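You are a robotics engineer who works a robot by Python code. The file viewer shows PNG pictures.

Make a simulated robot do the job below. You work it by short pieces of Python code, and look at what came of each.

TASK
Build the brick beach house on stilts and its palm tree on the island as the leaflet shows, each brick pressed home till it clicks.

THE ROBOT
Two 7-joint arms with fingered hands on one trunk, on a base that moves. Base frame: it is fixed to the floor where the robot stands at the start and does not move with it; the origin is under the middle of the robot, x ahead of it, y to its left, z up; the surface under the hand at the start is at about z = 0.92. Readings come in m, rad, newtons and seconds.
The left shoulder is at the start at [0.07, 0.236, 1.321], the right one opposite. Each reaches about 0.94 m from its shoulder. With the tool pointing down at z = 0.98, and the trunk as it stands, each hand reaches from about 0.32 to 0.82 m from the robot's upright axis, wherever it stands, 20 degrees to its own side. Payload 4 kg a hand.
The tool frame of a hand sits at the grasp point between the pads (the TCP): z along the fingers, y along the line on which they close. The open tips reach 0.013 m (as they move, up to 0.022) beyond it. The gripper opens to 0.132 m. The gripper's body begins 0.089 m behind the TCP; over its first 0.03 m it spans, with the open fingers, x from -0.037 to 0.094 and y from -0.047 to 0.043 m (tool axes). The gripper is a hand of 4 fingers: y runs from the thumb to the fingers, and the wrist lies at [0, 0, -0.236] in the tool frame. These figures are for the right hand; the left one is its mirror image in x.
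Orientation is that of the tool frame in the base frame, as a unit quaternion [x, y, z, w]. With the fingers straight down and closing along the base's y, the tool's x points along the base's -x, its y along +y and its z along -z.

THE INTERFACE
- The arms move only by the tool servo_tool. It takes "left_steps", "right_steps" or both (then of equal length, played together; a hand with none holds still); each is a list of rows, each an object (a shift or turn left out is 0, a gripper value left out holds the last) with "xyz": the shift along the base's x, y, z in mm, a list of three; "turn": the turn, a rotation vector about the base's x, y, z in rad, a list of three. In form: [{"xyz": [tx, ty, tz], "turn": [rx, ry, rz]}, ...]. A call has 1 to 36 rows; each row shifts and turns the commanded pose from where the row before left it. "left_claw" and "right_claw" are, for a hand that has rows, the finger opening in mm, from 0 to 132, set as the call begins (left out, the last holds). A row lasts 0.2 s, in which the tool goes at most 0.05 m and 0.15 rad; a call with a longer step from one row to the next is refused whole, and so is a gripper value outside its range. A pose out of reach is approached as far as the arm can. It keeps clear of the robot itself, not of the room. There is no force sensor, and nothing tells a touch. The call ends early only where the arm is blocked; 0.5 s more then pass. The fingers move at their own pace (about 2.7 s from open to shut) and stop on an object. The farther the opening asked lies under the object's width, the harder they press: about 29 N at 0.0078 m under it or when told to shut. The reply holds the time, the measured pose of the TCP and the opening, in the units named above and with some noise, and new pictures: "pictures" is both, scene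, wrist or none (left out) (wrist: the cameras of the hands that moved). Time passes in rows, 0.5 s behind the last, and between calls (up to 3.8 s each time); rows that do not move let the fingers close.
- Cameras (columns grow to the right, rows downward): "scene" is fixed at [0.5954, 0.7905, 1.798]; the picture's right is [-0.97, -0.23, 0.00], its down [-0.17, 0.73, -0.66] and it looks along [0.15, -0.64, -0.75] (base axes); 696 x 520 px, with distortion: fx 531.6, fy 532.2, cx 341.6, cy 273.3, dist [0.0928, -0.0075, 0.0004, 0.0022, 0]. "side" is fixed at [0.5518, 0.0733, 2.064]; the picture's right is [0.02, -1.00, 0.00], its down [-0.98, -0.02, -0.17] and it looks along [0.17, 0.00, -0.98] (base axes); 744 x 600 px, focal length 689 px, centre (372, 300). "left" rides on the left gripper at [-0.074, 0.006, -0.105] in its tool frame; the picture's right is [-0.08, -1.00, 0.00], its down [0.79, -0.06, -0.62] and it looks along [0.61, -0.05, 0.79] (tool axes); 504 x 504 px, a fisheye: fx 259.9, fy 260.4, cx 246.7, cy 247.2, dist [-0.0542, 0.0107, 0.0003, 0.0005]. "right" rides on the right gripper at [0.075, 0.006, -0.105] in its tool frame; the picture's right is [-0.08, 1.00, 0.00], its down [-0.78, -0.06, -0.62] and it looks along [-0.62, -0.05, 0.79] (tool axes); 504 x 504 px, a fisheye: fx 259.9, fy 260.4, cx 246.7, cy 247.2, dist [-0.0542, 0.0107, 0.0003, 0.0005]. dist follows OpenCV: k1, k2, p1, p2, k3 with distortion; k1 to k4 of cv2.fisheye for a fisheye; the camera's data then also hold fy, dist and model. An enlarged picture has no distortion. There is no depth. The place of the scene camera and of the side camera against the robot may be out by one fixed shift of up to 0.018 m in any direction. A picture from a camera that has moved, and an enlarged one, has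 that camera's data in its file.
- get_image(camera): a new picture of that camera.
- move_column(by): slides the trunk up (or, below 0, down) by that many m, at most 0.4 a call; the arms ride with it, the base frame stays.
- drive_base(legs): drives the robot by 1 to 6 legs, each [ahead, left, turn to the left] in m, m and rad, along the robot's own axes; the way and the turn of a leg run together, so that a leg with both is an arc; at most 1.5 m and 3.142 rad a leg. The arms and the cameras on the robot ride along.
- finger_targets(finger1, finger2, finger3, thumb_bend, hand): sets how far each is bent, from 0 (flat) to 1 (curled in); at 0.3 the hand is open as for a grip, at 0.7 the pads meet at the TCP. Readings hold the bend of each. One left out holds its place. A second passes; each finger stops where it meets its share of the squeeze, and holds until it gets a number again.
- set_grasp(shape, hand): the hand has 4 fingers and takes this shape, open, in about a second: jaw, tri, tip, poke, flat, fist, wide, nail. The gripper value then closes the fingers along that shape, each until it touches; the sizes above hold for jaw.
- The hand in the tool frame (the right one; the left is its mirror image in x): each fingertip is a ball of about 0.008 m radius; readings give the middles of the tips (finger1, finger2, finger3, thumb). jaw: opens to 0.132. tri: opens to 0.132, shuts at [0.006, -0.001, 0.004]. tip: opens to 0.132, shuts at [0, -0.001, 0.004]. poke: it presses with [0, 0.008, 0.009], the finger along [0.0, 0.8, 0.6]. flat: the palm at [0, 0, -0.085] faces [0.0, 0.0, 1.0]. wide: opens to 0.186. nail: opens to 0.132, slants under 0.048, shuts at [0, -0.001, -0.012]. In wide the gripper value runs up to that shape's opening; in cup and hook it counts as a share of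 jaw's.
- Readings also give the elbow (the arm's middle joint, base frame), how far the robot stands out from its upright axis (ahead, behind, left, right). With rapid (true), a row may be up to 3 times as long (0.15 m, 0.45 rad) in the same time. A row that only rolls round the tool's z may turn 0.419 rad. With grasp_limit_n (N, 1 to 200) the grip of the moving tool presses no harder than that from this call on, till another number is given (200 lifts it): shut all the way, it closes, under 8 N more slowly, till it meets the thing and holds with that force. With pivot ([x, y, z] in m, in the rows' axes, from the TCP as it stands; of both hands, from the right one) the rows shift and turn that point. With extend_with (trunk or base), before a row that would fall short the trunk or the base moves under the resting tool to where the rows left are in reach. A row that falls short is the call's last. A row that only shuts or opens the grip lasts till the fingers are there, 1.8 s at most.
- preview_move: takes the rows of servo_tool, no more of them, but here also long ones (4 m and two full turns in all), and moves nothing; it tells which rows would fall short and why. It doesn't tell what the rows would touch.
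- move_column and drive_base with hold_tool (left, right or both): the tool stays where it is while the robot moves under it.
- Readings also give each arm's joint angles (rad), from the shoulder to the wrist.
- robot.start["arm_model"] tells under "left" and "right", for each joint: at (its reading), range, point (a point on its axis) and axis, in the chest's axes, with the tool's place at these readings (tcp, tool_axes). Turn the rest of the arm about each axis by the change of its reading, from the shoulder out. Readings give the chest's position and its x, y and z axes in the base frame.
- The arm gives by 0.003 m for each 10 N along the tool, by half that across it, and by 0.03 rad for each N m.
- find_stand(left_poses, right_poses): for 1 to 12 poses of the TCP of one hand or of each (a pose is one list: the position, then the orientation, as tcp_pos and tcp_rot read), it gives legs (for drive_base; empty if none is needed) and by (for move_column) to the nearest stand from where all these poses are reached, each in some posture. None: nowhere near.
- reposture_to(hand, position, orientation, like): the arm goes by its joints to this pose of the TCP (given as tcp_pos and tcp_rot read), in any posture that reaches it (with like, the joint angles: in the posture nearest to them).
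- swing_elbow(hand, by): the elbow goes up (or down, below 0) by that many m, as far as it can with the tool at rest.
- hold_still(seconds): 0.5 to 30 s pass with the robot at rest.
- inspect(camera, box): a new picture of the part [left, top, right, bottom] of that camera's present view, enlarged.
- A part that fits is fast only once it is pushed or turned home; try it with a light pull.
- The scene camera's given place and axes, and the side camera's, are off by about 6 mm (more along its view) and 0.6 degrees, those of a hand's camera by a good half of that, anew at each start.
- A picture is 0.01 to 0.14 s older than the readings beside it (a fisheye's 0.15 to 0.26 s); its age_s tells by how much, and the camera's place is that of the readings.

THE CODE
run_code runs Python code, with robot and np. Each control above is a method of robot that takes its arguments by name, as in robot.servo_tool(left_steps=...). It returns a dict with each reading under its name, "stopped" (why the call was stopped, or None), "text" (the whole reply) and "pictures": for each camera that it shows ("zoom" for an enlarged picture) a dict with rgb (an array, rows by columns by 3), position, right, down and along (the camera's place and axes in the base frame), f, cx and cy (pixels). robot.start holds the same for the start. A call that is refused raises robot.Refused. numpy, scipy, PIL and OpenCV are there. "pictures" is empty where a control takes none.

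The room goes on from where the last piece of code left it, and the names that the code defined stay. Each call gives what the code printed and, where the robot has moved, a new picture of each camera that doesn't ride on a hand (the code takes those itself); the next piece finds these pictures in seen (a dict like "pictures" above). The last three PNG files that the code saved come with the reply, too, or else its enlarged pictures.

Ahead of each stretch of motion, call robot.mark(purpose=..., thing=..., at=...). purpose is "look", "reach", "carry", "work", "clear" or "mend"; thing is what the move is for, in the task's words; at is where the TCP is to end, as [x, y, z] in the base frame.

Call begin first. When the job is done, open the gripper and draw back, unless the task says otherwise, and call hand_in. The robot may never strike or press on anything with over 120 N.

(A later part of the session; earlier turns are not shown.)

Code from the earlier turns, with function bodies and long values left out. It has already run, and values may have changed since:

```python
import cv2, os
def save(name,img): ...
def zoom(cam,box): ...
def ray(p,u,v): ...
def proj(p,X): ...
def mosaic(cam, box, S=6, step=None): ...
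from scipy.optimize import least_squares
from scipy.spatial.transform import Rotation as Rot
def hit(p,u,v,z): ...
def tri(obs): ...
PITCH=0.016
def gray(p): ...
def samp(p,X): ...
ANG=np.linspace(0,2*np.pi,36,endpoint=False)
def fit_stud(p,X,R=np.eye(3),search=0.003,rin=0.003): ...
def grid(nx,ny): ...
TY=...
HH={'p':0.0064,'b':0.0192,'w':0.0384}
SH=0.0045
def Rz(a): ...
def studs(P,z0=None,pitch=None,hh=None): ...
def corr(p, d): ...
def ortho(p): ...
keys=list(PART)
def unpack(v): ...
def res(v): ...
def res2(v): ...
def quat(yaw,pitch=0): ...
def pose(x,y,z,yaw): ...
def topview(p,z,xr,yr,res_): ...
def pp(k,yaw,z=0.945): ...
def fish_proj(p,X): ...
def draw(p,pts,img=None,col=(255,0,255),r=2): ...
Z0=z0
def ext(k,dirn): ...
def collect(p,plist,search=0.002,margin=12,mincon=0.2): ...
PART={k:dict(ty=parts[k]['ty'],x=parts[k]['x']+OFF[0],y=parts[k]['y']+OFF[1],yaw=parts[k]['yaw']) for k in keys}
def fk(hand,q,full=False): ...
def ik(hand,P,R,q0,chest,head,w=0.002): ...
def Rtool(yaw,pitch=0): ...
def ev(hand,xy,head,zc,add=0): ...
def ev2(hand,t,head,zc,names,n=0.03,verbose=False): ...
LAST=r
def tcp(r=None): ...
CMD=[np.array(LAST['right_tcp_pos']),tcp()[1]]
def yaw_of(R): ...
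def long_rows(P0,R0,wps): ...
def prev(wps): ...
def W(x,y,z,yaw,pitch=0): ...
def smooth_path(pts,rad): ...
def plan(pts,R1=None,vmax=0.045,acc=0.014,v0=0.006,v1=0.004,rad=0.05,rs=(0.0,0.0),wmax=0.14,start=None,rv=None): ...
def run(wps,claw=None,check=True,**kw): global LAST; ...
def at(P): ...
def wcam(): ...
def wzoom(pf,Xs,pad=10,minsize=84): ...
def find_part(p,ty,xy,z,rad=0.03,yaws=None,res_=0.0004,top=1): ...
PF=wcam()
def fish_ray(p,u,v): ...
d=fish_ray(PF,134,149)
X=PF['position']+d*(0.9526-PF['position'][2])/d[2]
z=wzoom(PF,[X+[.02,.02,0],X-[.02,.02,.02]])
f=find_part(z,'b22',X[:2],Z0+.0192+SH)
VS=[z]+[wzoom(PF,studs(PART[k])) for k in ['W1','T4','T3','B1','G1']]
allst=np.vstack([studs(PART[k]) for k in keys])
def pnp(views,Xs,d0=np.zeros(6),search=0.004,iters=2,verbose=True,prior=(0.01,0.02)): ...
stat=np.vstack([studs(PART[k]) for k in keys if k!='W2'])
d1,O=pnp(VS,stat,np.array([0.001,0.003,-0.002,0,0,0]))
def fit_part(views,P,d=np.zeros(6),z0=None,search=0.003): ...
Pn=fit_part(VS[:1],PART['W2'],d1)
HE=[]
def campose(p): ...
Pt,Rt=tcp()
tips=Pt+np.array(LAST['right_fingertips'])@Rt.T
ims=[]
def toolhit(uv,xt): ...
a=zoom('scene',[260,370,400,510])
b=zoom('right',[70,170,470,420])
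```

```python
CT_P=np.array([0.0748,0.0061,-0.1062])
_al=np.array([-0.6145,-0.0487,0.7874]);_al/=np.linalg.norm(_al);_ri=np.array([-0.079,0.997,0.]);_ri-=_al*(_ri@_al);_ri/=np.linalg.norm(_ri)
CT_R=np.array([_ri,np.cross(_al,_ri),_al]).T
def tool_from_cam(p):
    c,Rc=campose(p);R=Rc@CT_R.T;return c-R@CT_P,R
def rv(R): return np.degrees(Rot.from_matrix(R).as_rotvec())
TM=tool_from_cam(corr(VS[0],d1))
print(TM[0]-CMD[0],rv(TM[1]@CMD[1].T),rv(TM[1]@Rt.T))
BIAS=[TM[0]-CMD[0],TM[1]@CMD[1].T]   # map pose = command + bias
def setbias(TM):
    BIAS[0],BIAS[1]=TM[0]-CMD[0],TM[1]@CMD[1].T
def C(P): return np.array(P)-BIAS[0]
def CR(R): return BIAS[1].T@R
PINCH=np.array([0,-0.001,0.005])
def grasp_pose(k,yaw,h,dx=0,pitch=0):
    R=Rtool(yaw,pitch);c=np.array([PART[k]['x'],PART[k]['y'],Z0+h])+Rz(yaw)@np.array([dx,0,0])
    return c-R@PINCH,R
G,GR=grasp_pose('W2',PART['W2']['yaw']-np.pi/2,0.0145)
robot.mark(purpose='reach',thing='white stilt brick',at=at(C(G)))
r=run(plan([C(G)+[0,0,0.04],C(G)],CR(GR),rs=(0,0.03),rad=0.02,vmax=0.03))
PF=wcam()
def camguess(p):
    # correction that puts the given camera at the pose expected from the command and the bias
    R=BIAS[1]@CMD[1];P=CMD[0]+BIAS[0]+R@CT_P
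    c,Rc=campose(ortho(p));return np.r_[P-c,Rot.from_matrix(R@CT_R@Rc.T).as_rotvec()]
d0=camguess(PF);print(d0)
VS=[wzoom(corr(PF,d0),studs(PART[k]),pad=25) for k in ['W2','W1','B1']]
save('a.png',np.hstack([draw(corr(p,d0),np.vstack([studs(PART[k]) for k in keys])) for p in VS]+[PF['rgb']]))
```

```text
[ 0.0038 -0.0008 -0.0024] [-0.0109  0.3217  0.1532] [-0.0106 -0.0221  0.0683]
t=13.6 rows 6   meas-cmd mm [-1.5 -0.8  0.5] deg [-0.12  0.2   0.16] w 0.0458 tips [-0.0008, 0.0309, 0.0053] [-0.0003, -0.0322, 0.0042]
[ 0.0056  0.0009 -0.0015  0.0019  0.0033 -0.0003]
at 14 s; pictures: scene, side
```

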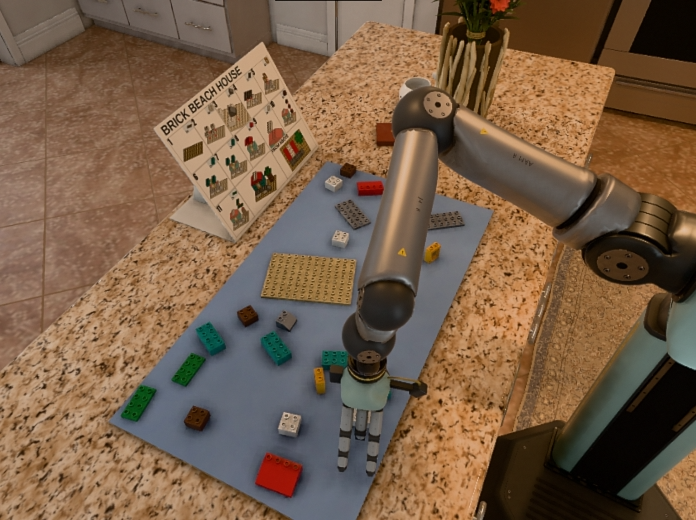

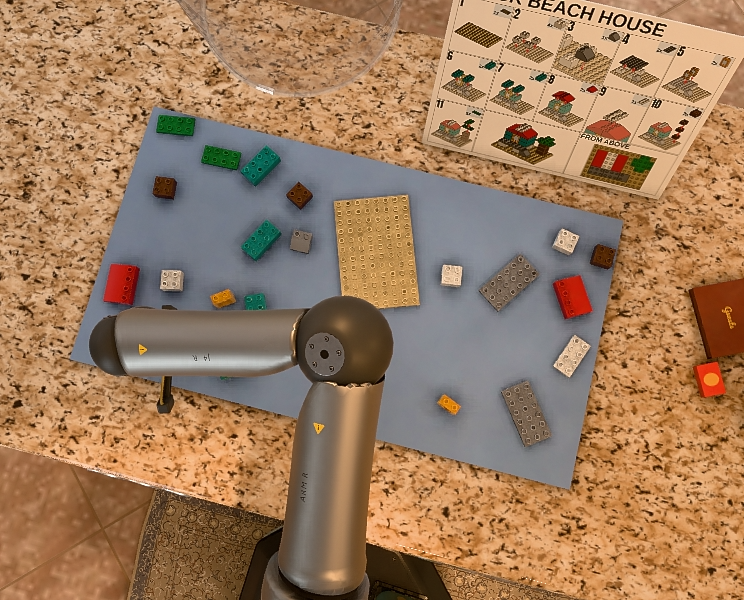

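```python
allst=np.vstack([studs(PART[k]) for k in keys])
d1,O=pnp(VS,allst,d0)
TM=tool_from_cam(corr(VS[0],d1));print((TM[0]-G)*1000,rv(TM[1]@GR.T))
save('a.png',np.hstack([draw(corr(p,d1),allst) for p in VS[:2]]+[PF['rgb']]))
```

```text
pnp n 10 d [ 3.65  1.67 -2.36 -3.51  1.43  0.45] rms 0.22
[-1.7366  0.2586 -0.7665] [-0.3099 -0.107   0.0412]
at 14 s; pictures: a.png
```

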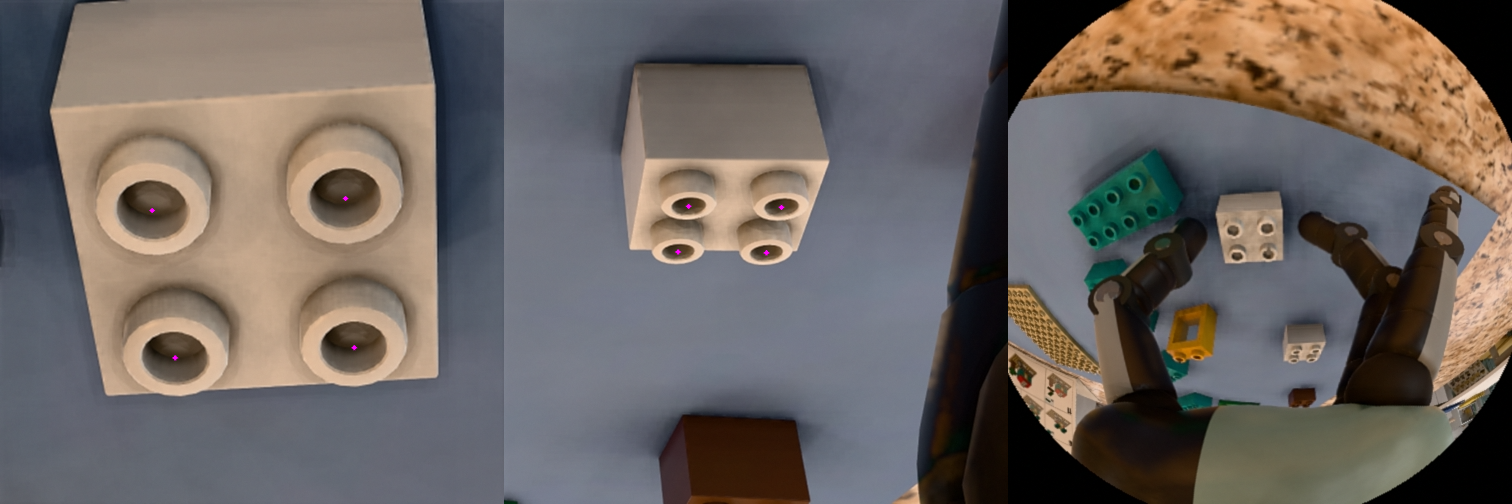

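```python
setbias(TM)
r=run([(C(G),CMD[1])]*4,claw=20)
print(r['right_bend'],r['right_fingertips'])
def body_pts(ty):
    st=TY[ty]['st'];return np.c_[st*PITCH,np.full(len(st),HH[TY[ty]['h']]+SH)]
def fit_body(views,ty,P0,R0,search=0.003,rprior=0.03,verbose=True):
    # 6-dof pose (origin: middle of the underside) of a part from its studs, in the frame of the views
    B=body_pts(ty);P,R=np.array(P0),R0
    for it in range(3):
        obs=[]
        for p in views:
            h,w=p['rgb'].shape[:2]
            for b in B:
                X=P+R@b;u=proj(p,X);m=p['f']*0.004/np.linalg.norm(X-p['position'])
                if not(m<u[0]<w-m and m<u[1]<h-m): continue
                f=fit_stud(p,X,R,search=search if it==0 else 0.0006)
                if f and f['con']>0.15 and f['inl']>0.7 and abs(f['r']-0.003)<0.0004: obs.append((p,b,f['uv']))
        if len(obs)<2: return None
        c=B.mean(0)
        def un(v):
            Rn=Rot.from_rotvec(v[3:]).as_matrix()@R0;return P0+R0@c+v[:3]-Rn@c,Rn
        def f(v):
            Pn,Rn=un(v)
            return np.r_[np.concatenate([(proj(p,Pn+Rn@b)-uv)*1500/p['f'] for p,b,uv in obs])/0.3,v[:3]/0.005,v[3:]/rprior]
        s=least_squares(f,np.zeros(6),loss='soft_l1',f_scale=2);P,R=un(s.x)
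    if verbose: print('body n',len(obs),'rms px',(np.sqrt(np.mean(s.fun[:-6]**2))*.3).round(2))
    return P,R
def edges(ty):
    nx,ny=TY[ty]['n'];a,b,h=nx*.008-.0001,ny*.008-.0001,HH[TY[ty]['h']]
    if ty[0]=='s':
        lip=LIP;y1=b-0.016
        prof=[(-b,0),(b,0),(b,h),(y1,h),(-b,lip)]
    else: prof=[(-b,0),(b,0),(b,h),(-b,h)]
    E=[]
    for i,(y,z) in enumerate(prof):
        y2,z2=prof[(i+1)%len(prof)]
        E+=[((-a,y,z),(a,y,z)),((-a,y,z),(-a,y2,z2)),((a,y,z),(a,y2,z2))]
    return np.array(E)
LIP=0.0038
def wire(p,ty,P,R,img=None,col=(0,255,0)):
    img=p['rgb'].copy() if img is None else img
    for e in edges(ty):
        u=proj(p,e@R.T+P)
        if np.abs(u).max()<2e4: cv2.line(img,tuple(((u[0]-.5)*16).astype(int).tolist()),tuple(((u[1]-.5)*16).astype(int).tolist()),col,1,cv2.LINE_AA,4)
    return draw(p,body_pts(ty)@R.T+P,img,col,1)
def ppose(k): P=PART[k];return np.array([P['x'],P['y'],Z0]),Rz(P['yaw'])
PF=wcam();d0=camguess(PF)
Pb,Rb=ppose('W2')
VS=[wzoom(corr(PF,d0),edges('b22').reshape(-1,3)@Rb.T+Pb,pad=8)]+[wzoom(corr(PF,d0),studs(PART[k])) for k in ['W1','T4']]
d1,O=pnp(VS[1:],np.vstack([studs(PART[k]) for k in keys if k!='W2']),d0)
q=corr(VS[0],d1);Pb2,Rb2=fit_body([q],'b22',Pb,Rb);print((Pb2-Pb)*1000,rv(Rb2@Rb.T))
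TM=tool_from_cam(q);print('in tool',TM[1].T@(Pb2-TM[0])*1000)
save('a.png',np.hstack([wire(q,'b22',Pb2,Rb2),PF['rgb']]))
```

```text
t=14.8 rows 4   meas-cmd mm [-1.  -0.6  0.3] deg [-0.12  0.2   0.16] w 0.0293 tips [-0.001, 0.0211, 0.0042] [-0.0007, -0.0223, 0.0021]
[0.12, 0.63, 0.12, 0.61] [[0.0233, 0.0914, -0.0041], [-0.001, 0.0211, 0.0042], [-0.0235, 0.0917, -0.0035], [-0.0007, -0.0223, 0.0021]]
pnp n 12 d [ 3.11  0.4  -1.24  0.55  1.51  0.  ] rms 0.17
body n 4 rms px 0.01
[0.2136 0.2118 1.2365] [-0.9376 -0.2821 -0.3397]
in tool [-0.3662 -0.6235 18.507 ]
at 15 s; pictures: scene, side, a.png
```

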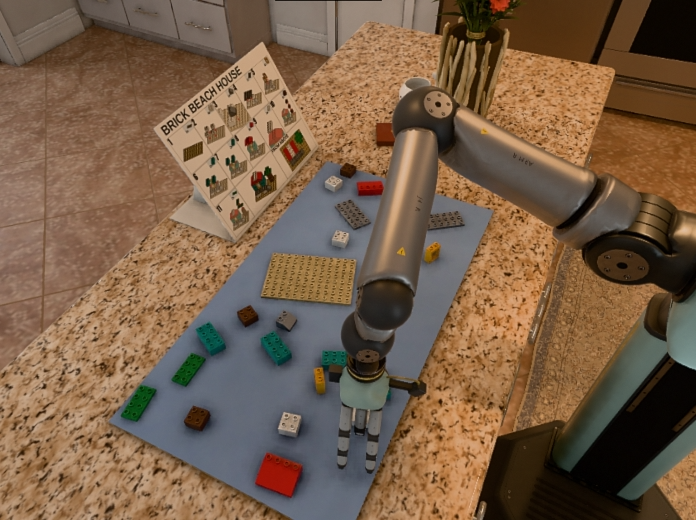

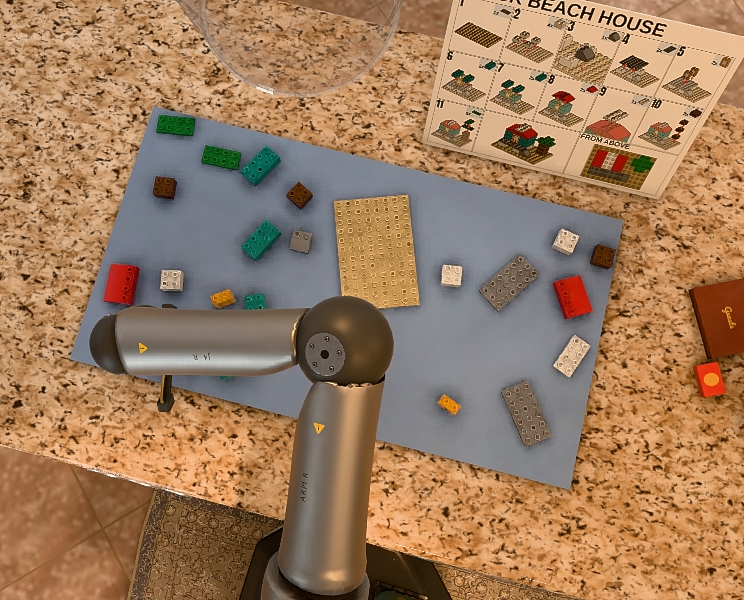

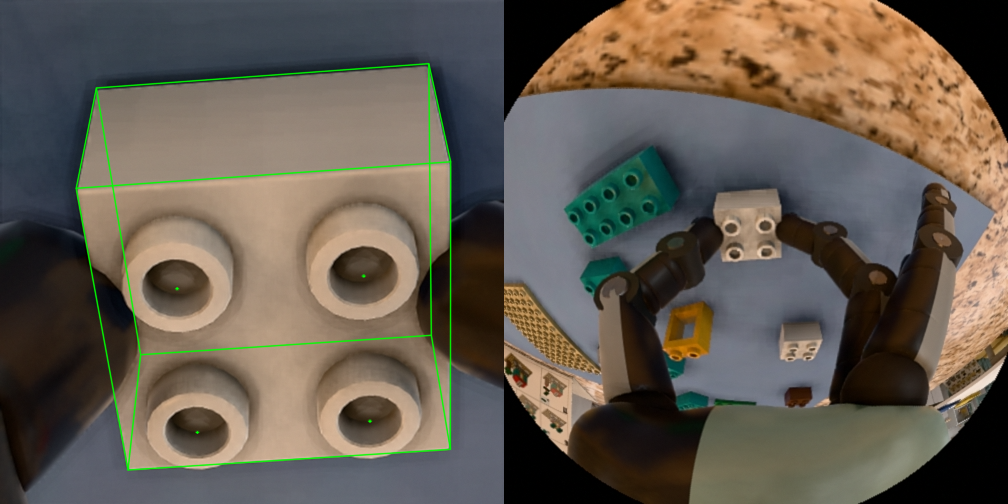

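```python
setbias(TM)
HELD=dict(k='W2',ty='b22',P=TM[1].T@(Pb2-TM[0]),R=TM[1].T@Rb2)
# model frame on the plate: a along the plate's long side (away from robot), b to the left; z from the plate's top
def site(a,b,z=0,yaw=0):
    B=PART['base'];return np.array([B['x'],B['y'],Z0+.0064+z])+Rz(B['yaw'])@np.array([a,b,0]),Rz(B['yaw']+np.radians(yaw))
def tool_for(Pb,Rb):
    R=Rb@HELD['R'].T;return Pb-R@HELD['P'],R
BUILT={}
TGT=site(0.064,-0.032,0,90)
T,TR=tool_for(TGT[0]+[0,0,0.0105],TGT[1]);print(np.degrees(yaw_of(TR)))
robot.mark(purpose='carry',thing='white stilt brick',at=at(C(T)-[0,0,.0105]))
zc=Z0+0.085
r=run(plan([np.r_[CMD[0][:2],zc],np.r_[C(T)[:2],zc],C(T)],CR(TR),rs=(0.03,0.03),rad=0.04))
def static_studs(excl=()):
    L=[studs(PART[k]) for k in PART if k not in excl and k not in BUILT and (HELD is None or k!=HELD['k'])]
    for k,(ty,a,b,z,yw) in BUILT.items():
        if k in excl: continue
        P,R=site(a,b,z,yw);L.append(body_pts(ty)@R.T+P)
    return np.vstack(L)
PF=wcam();d0=camguess(PF);PG=corr(PF,d0)
Tn=(CMD[0]+BIAS[0],BIAS[1]@CMD[1]);Pb,Rb=Tn[0]+Tn[1]@HELD['P'],Tn[1]@HELD['R']
VS=[wzoom(PG,edges('b22').reshape(-1,3)@Rb.T+Pb,pad=8)]+[wzoom(PG,[site(a,b,.0045)[0] for a,b in ab]) for ab in [[(0.024,-.056),(-.024,0)],[(0.024,0),(-.024,.056)],[(-.07,-.056),(-.024,0)]]]
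d1,O=pnp(VS,static_studs(),d0)
q=corr(VS[0],d1);Pb2,Rb2=fit_body([q],'b22',Pb,Rb);print('to target',(Pb2-TGT[0])*1000,rv(Rb2@TGT[1].T))
TM=tool_from_cam(q);print('in tool',TM[1].T@(Pb2-TM[0])*1000,'bias',(TM[0]-CMD[0])*1000)
save('a.png',np.vstack([np.hstack([wire(q,'b22',Pb2,Rb2),PF['rgb']]),np.hstack([draw(corr(p,d1),static_studs()) for p in VS[1:3]])]))
```

```text
6.735490210449906
t=18.2 rows 15   meas-cmd mm [-0.1 -0.7 -0.7] deg [-0.02 -0.05  0.01] w 0.0289 tips [0.0002, 0.0206, 0.0042] [-0.0007, -0.0223, 0.0021]
pnp n 72 d [ 1.57 -0.7   0.72 -0.06 -0.55  0.4 ] rms 0.45
body n 4 rms px 0.05
to target [ 0.2222 -1.1692 12.0682] [-0.3784 -0.328  -0.0072]
in tool [-0.4469 -0.6179 18.543 ] bias [ 1.9488 -1.9098 -1.3498]
at 18 s; pictures: scene, side, a.png
```

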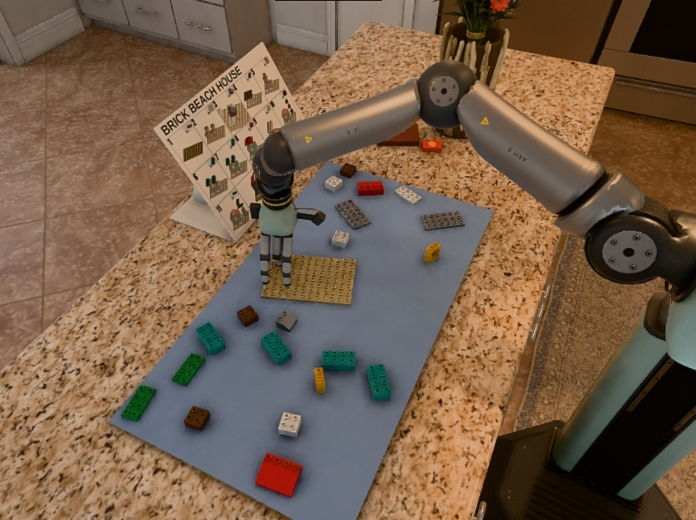

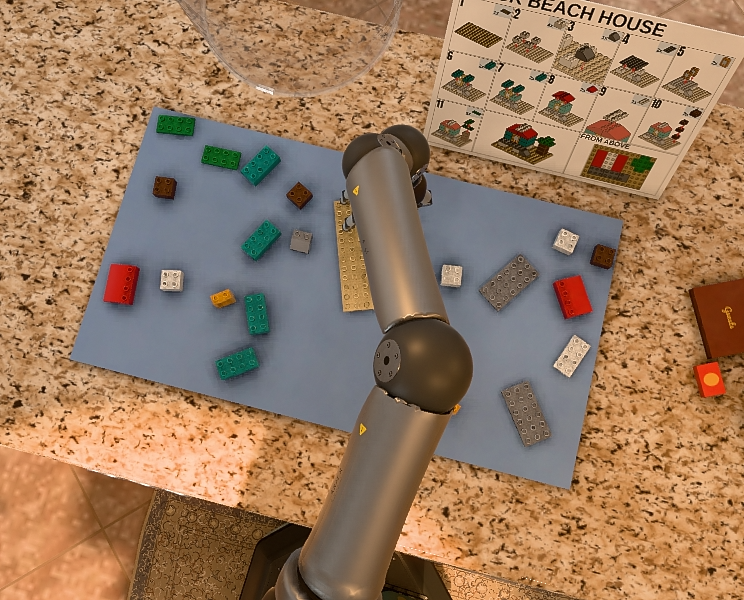

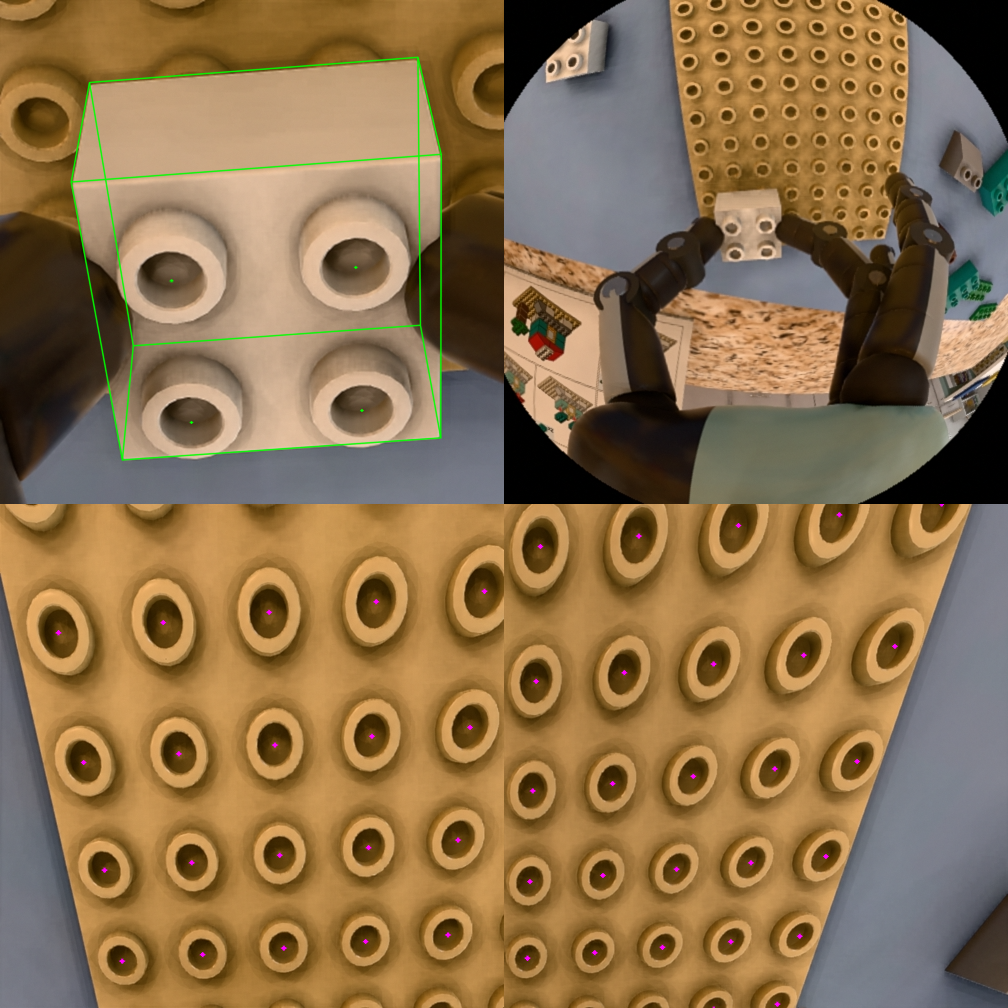

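```python
def vis_studs(PG,Xs,held_pts=None):
    uv=fish_proj(PG,Xs);ok=np.hypot(uv[:,0]-247,uv[:,1]-247)<250
    return uv,ok
def measure(show=True,refs=None,excl=(),search=0.003,name='a.png',guess=None,nref=3):
    """camera pose from the built studs, then the held part's pose. returns part pose in the map"""
    global PF,TM,VS,DD,BP
    PF=wcam();d0=camguess(PF)
    # trust the readings for height when the arm is loaded
    Pt,Rt=tcp();dz=(Pt-CMD[0]);dz=dz*(np.abs(dz)>0.002);d0[:3]+=dz
    PG=corr(PF,d0);Tn=(CMD[0]+BIAS[0]+dz,BIAS[1]@CMD[1])
    ty=HELD['ty'];Pb,Rb=guess or (Tn[0]+Tn[1]@HELD['P'],Tn[1]@HELD['R'])
    S_=model_studs(excl)
    uv=fish_proj(PG,S_);ok=(np.hypot(uv[:,0]-247,uv[:,1]-247)<235)&(uv[:,1]<300)
    VS=[wzoom(PG,edges(ty).reshape(-1,3)@Rb.T+Pb,pad=10)]
    if refs is None:
        rem=uv[ok&((uv[:,1]<185))]
        for n in range(nref):
            if len(rem)<2: break
            cnt=[((np.abs(rem-c)<48).all(1)*(1+rem[:,1]/150)).sum() for c in rem];c=rem[int(np.argmax(cnt))]
            m=(np.abs(rem-c)<48).all(1);c=(rem[m].min(0)+rem[m].max(0))/2
            x0,y0=np.clip(c-58,0,504-116);VS.append(ortho(zoom('right',[x0,y0,x0+116,y0+116])));rem=rem[~m]
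    else: VS+=[wzoom(PG,x) for x in refs]
    for p in VS: gray(p)
    DD,O=pnp(VS,S_,d0,search=search)
    q=corr(VS[0],DD);TM=tool_from_cam(q)
    if guess is None: Pb,Rb=TM[0]+TM[1]@HELD['P'],TM[1]@HELD['R']
    BP=fit_body([corr(p,DD) for p in VS[:1]],ty,Pb,Rb,search=search,rprior=0.03 if len(TY[ty]['st'])>2 and ty!='s34' else 0.01)
    if BP is not None:
        Rs=Rz(PART['base']['yaw'])
        print('part-target mm',(Rs.T@(BP[0]-TGT[0])*1000).round(2),'deg',(Rs.T@rv(BP[1]@TGT[1].T)).round(2),'| in tool',(TM[1].T@(BP[0]-TM[0])*1000).round(1),'| tool-cmd',((TM[0]-CMD[0])*1000).round(1))
    if show:
        im=wire(q,ty,*(BP or (Pb,Rb)));ref=VS[1] if len(VS)>1 else VS[0]
        save(name,np.hstack([im,PF['rgb'],draw(corr(ref,DD),[X for p,X,u in O])]))
    return BP
def model_studs(excl=()):
    L=[studs(PART['base'])];boxes=[]
    for k,(ty,a,b,z,yw) in BUILT.items():
        if k in excl: continue
        P,R=site(a,b,z,yw);L.append(body_pts(ty)@R.T+P);boxes.append((ty,P,R))
    S_=np.vstack(L);keep=np.ones(len(S_),bool)
    for ty,P,R in boxes:
        l=(S_-P)@R;n=TY[ty]['n']
        keep&=~((np.abs(l[:,0])<n[0]*.008)&(np.abs(l[:,1])<n[1]*.008)&(l[:,2]<0.006))
    return S_[keep]
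def adopt():
    setbias(TM);HELD['P'],HELD['R']=TM[1].T@(BP[0]-TM[0]),TM[1].T@BP[1]
BP=(Pb2,Rb2);adopt()
T,TR=tool_for(TGT[0]+[0,0,0.0052],TGT[1])
run([(C(T)+[0,0,.003],CR(TR)),(C(T),CR(TR))])
measure();
```

```text
t=19.1 rows 2   meas-cmd mm [ 0.1 -2.8 -0.5] deg [ 0.05 -0.24  0.12] w 0.0289 tips [0.0002, 0.0206, 0.0042] [-0.0007, -0.0223, 0.0021]
pnp n 46 d [ 3.27  0.52 -2.28 -1.09  0.12  0.64] rms 0.51
body n 4 rms px 0.04
part-target mm [ 0.36 -0.06  3.37] deg [0.11 0.01 0.05] | in tool [-0.4 -0.6 18.6] | tool-cmd [ 2.3 -1.9 -3.1]
at 19 s; pictures: scene, side, a.png
```

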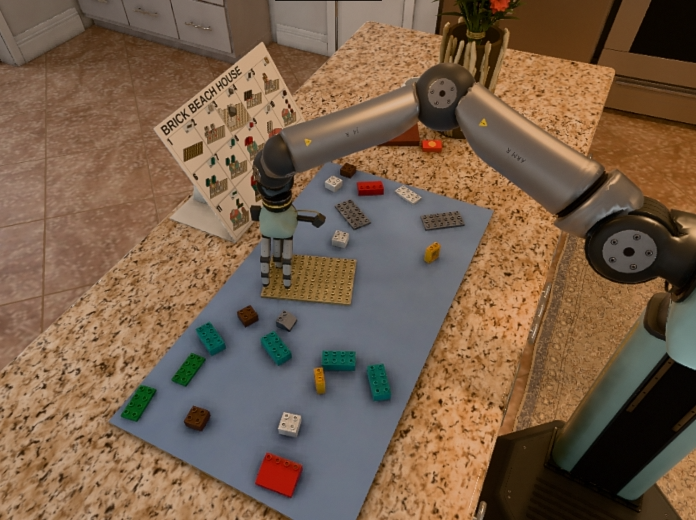

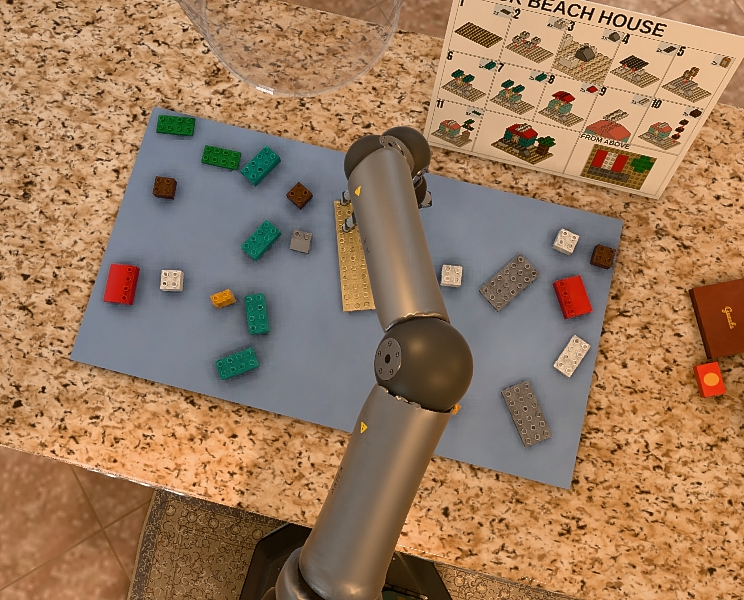

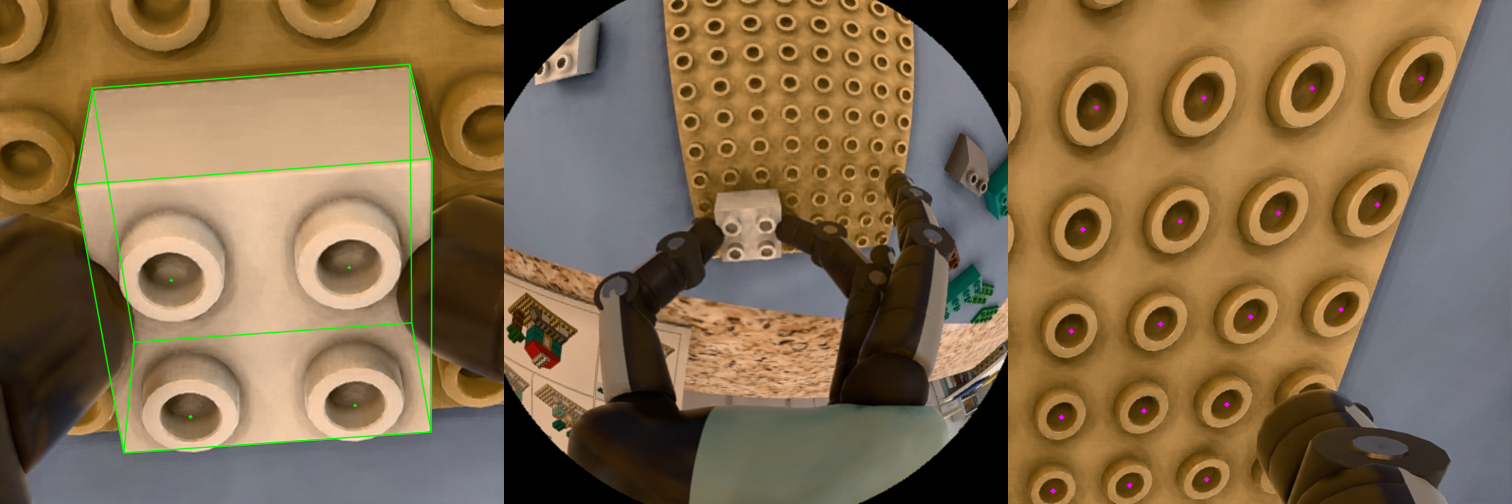

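```python
adopt()
T,TR=tool_for(TGT[0],TGT[1])
robot.mark(purpose='work',thing='white stilt brick',at=at(C(T)))
run([(C(T)+[0,0,z],CR(TR)) for z in [0.001,-0.0015,-0.004,-0.006]])
measure();print(LAST['right_fingertips'])
```

```text
t=20.1 rows 4   meas-cmd mm [-0.2 -2.3  7.1] deg [0.04 0.01 0.06] w 0.0294 tips [-0.0004, 0.021, 0.0041] [-0.0001, -0.0208, 0.0016]
pnp n 43 d [ 2.15  0.51  0.72 -2.69 -0.45  2.1 ] rms 0.49
body n 4 rms px 0.03
part-target mm [ 0.37 -0.04  2.06] deg [-0.31 -3.39  0.04] | in tool [-1.5 -0.4 17.7] | tool-cmd [ 1.6 -2.2  4. ]
[[0.0234, 0.0764, 0.0042], [-0.0004, 0.021, 0.0041], [-0.0229, 0.0762, 0.0049], [-0.0001, -0.0208, 0.0016]]
at 20 s; pictures: scene, side, a.png
```

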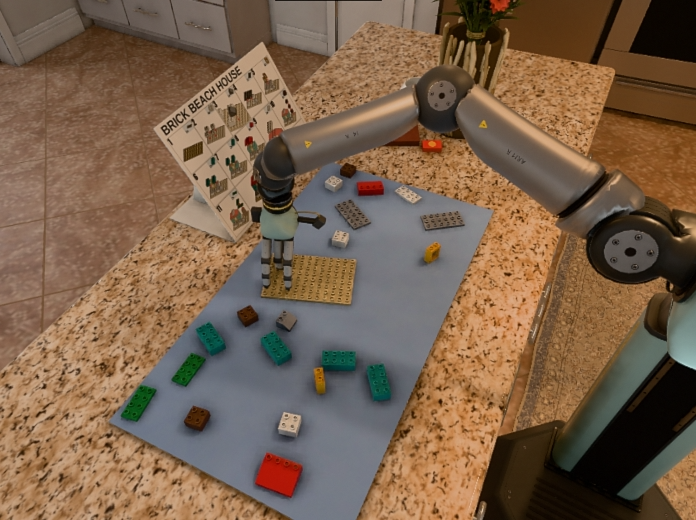

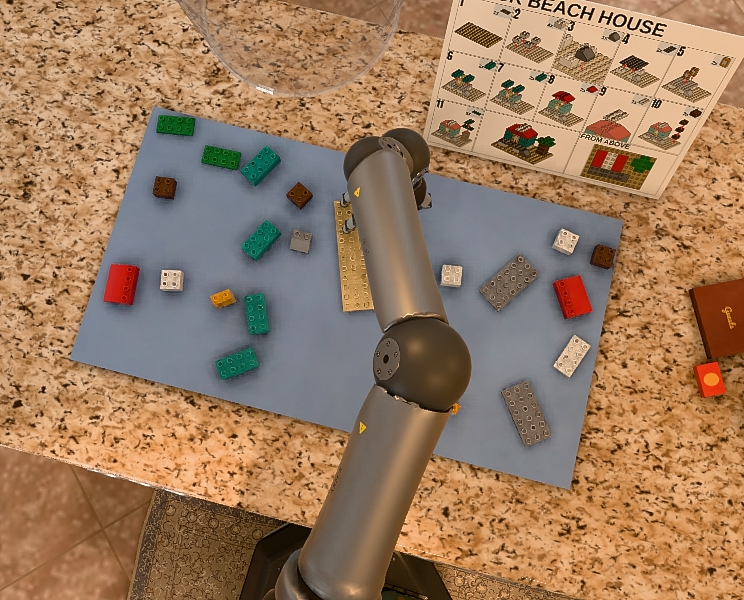

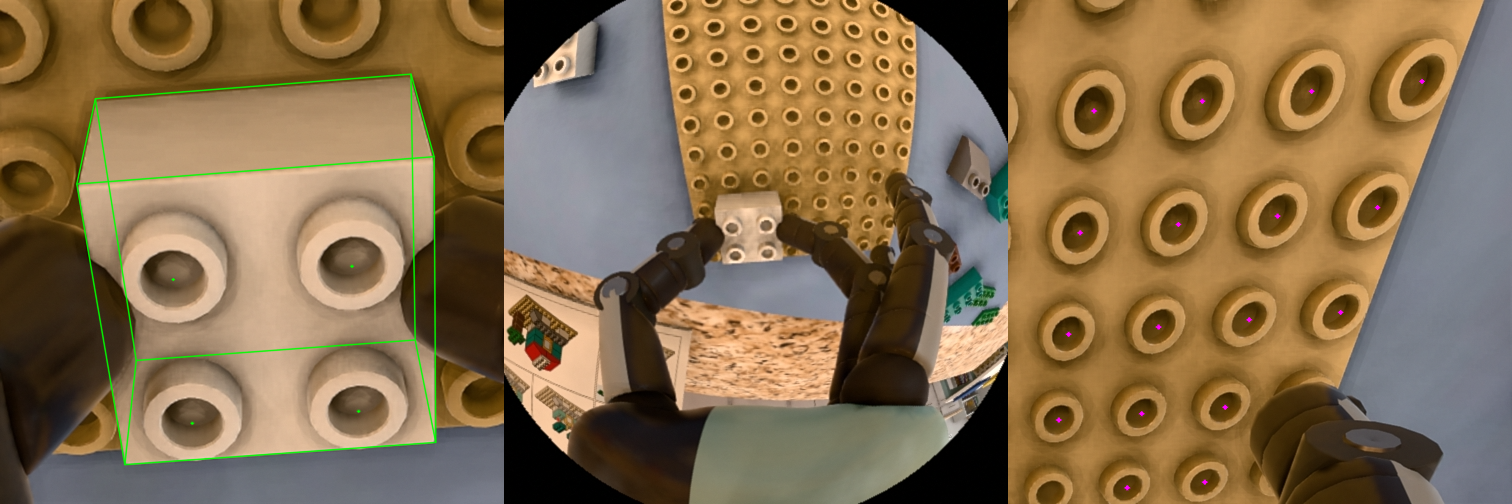

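```python
Rs=Rz(PART['base']['yaw'])
run([(C(T)+Rs@[x,0,z],CR(TR)) for x,z in [(0.0005,-0.008),(0.0008,-0.010)]])
measure();print(LAST['right_fingertips'],LAST['right_bend'])
```

```text
t=20.8 rows 2   meas-cmd mm [-0.1 -2.8  8.1] deg [ 0.05 -0.22  0.06] w 0.0296 tips [-0.0004, 0.021, 0.0041] [-0.0001, -0.0208, 0.0016]
pnp n 42 d [ 1.51  1.15 -2.57 -1.46  0.41  4.14] rms 0.55
body n 4 rms px 0.02
part-target mm [ 0.31 -0.05 -0.24] deg [-0.08 -0.31 -0.05] | in tool [-0.6 -0.2 17.4] | tool-cmd [ 1.7 -2.4  5.4]
[[0.0234, 0.0764, 0.0042], [-0.0004, 0.021, 0.0041], [-0.0229, 0.0762, 0.0049], [-0.0001, -0.0208, 0.0016]] [0.27, 0.63, 0.27, 0.61]
at 21 s; pictures: scene, side, a.png
```

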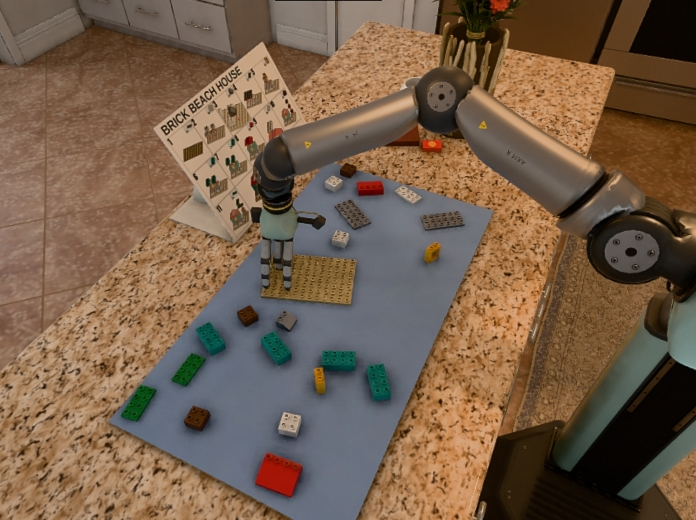

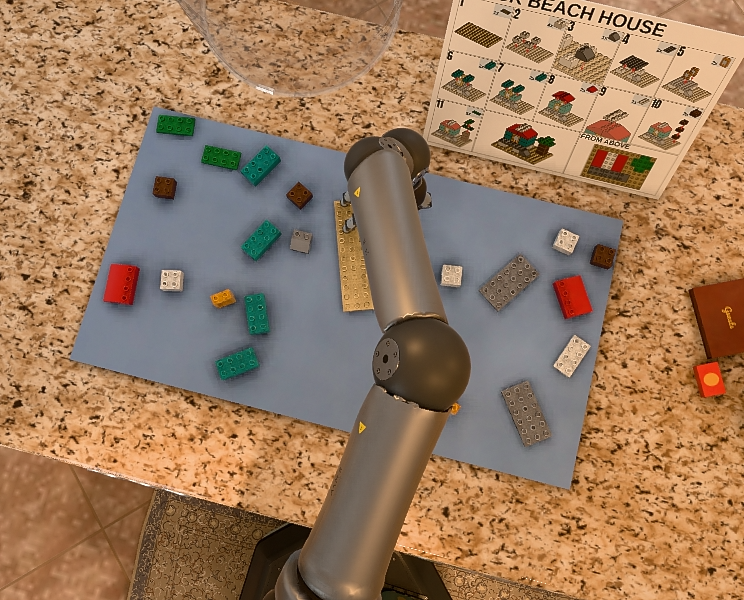

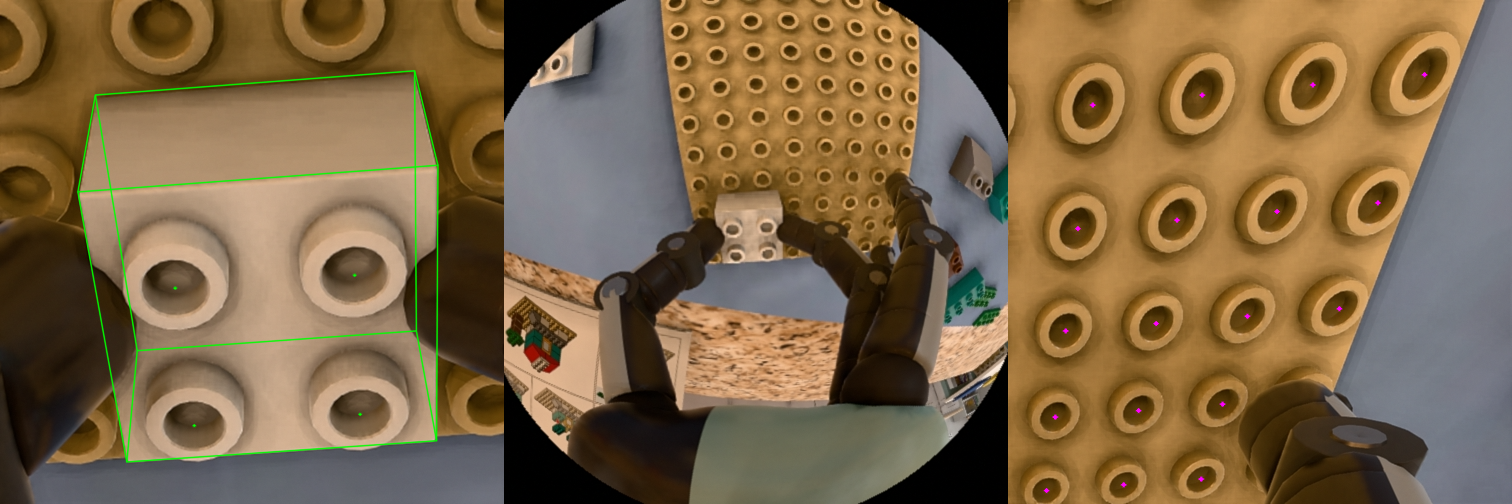

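```python
run([(C(T)+[0,0,z],CR(TR)) for z in [-0.004,0.001,0.004]])
measure();print(LAST['right_tcp_pos'],(DD*1000).round(1))
```

```text
t=21.8 rows 3   meas-cmd mm [ 0.4 -1.4  0.7] deg [0.03 0.12 0.29] w 0.0294 tips [0.0007, 0.0202, 0.0043] [0.0003, -0.0216, 0.0019]
pnp n 42 d [ 6.   -0.08 -4.94 -0.26 20.01  2.38] rms 0.58
body n 4 rms px 0.03
part-target mm [ 0.44 -0.01 -0.29] deg [-0.03 -0.46 -0.  ] | in tool [-1.1 -0.6 18.4] | tool-cmd [ 2.5 -2.  -7.6]
[0.8882, 0.0467, 0.9618] [ 6.  -0.1 -4.9 -0.3 20.   2.4]
at 22 s; pictures: scene, side, a.png
```

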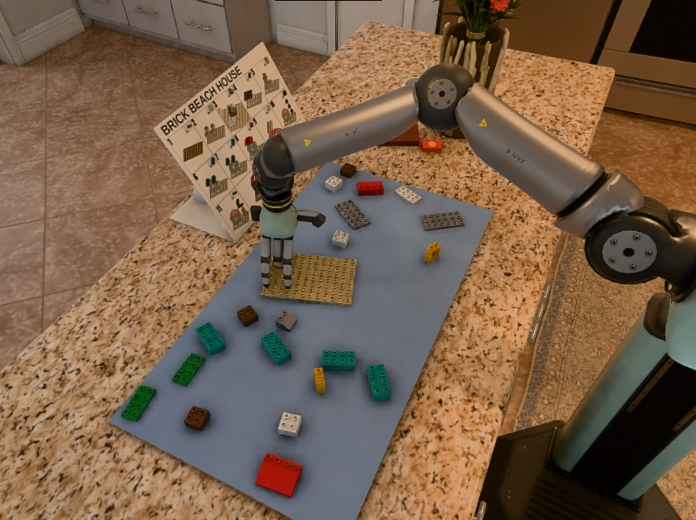

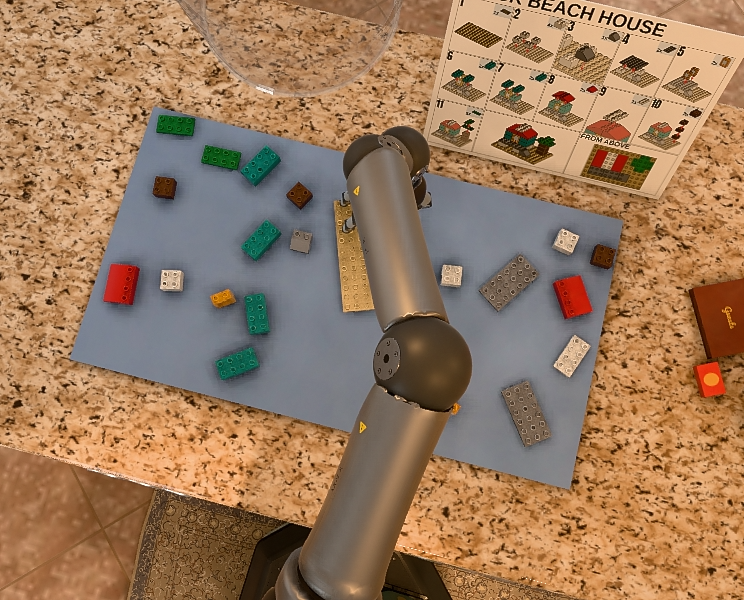

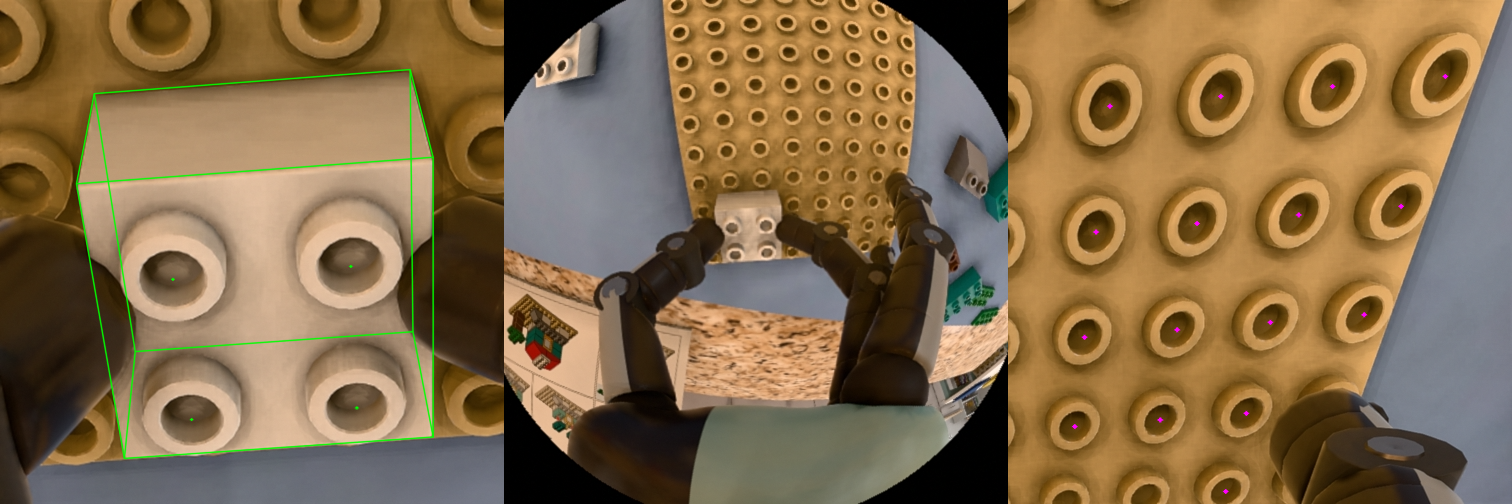

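```python
def hover_pose(k,psi,h,dx=0,pitch=0,up=None):
    G,GR=grasp_pose(k,psi,h,dx,pitch)
    top=HH[TY[PART[k]['ty']]['h']]+SH
    return G+[0,0,(top-h+0.022) if up is None else up],GR
def cam_cmd(p):
    # camera at the commanded place plus bias, turned as the readings say
    c,Rc=campose(ortho(p));R=Rc@CT_R.T
    return np.r_[CMD[0]+BIAS[0]+R@CT_P-c,0,0,0]
def locate(k,show=True,rad=0.012):
    global PF,LP
    PF=wcam();d0=cam_cmd(PF);PG=corr(PF,d0);ty=PART[k]['ty'];Pb,Rb=ppose(k)
    p=corr(wzoom(PG,edges(ty).reshape(-1,3)@Rb.T+Pb,pad=14),d0);gray(p)
    f=find_part(p,ty,Pb[:2],Z0+HH[TY[ty]['h']]+SH,rad=rad,yaws=PART[k]['yaw']+np.radians(np.arange(-10,11,2)))
    o_=fit_body([p],ty,np.array([f['x'],f['y'],Z0]),Rz(f['yaw']),search=0.002,rprior=0.03) if f['score']>0.15 else None
    if o_ is not None:
        # refit upright
        B=body_pts(ty);uv=proj(p,B@o_[1].T+o_[0])
        s=least_squares(lambda v:(proj(p,B@Rz(v[3]).T+v[:3])-uv).ravel(),np.r_[o_[0],f['yaw']]);o_=(s.x[:3],Rz(s.x[3]))
        dP=o_[0]-Pb;dy=s.x[3]-PART[k]['yaw']
        print(k,'score',round(f['score'],2),'seen-map mm',(dP*1000).round(1),'yaw',round(np.degrees(dy),2))
        PART[k]['yaw']=s.x[3];BIAS[0]=BIAS[0]-dP
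        BIAS[1]=(campose(p)[1]@CT_R.T)@CMD[1].T
    else: print(k,'NOT FOUND',f)
    if show: save('a.png',np.hstack([wire(p,ty,*(o_ or (Pb,Rb))),PF['rgb']]))
    LP=p
    return o_ is not None
def leave_to(k,psi,h,claw,thing,zc,dx=0,pitch=0,wait=2,via=(),vmax=0.045,**kw):
    """open, rise and fly to the hover over part k"""
    global HELD
    Hv,HR=hover_pose(k,psi,h,dx,pitch);G,_=grasp_pose(k,psi,h,dx,pitch)
    robot.mark(purpose='reach',thing=thing,at=at(C(G)))
    zc=max(Z0+zc,CMD[0][2]+0.03)
    z2=max(C(Hv)[2]+0.025,kw.pop('z2',zc))
    w=[(CMD[0].copy(),CMD[1])]*wait+plan([np.r_[CMD[0][:2],zc]]+list(via)+[np.r_[C(Hv)[:2],z2],C(Hv)],CR(HR),rs=(0.03,0.02),rad=0.04,vmax=vmax,**kw)
    HELD=None
    return run(w,claw=claw)
def done(a,b,z,yaw):
    BUILT[HELD['k']]=(HELD['ty'],a,b,z,yaw)
robot.mark(purpose='clear',thing='white stilt brick',at=at(C(T)))
run([(C(T)+[0,0,z],CR(TR)) for z in [0.002,0.0]])
done(0.064,-0.032,0,90)
BIAS[0]=np.array([0.002,-0.0015,-0.0025])
leave_to('W1',PART['W1']['yaw']+np.pi,0.0135,46,'second white stilt brick',0.085)
locate('W1')
```

```text
t=22.5 rows 2   meas-cmd mm [-0.8 -1.8  0.3] deg [0.02 0.23 0.29] w 0.0294 tips [0.0007, 0.0202, 0.0043] [0.0003, -0.0216, 0.0019]
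t=27.6 rows 18   meas-cmd mm [-1.  -1.6 -2.7] deg [-0.23  0.05  0.06] w 0.0458 tips [0.0003, 0.0302, 0.0044] [-0.0004, -0.0319, 0.0044]
body n 4 rms px 0.03
W1 score 0.3 seen-map mm [ 0.4 -0.2  2.9] yaw -0.12
at 28 s; pictures: scene, side, a.png
```

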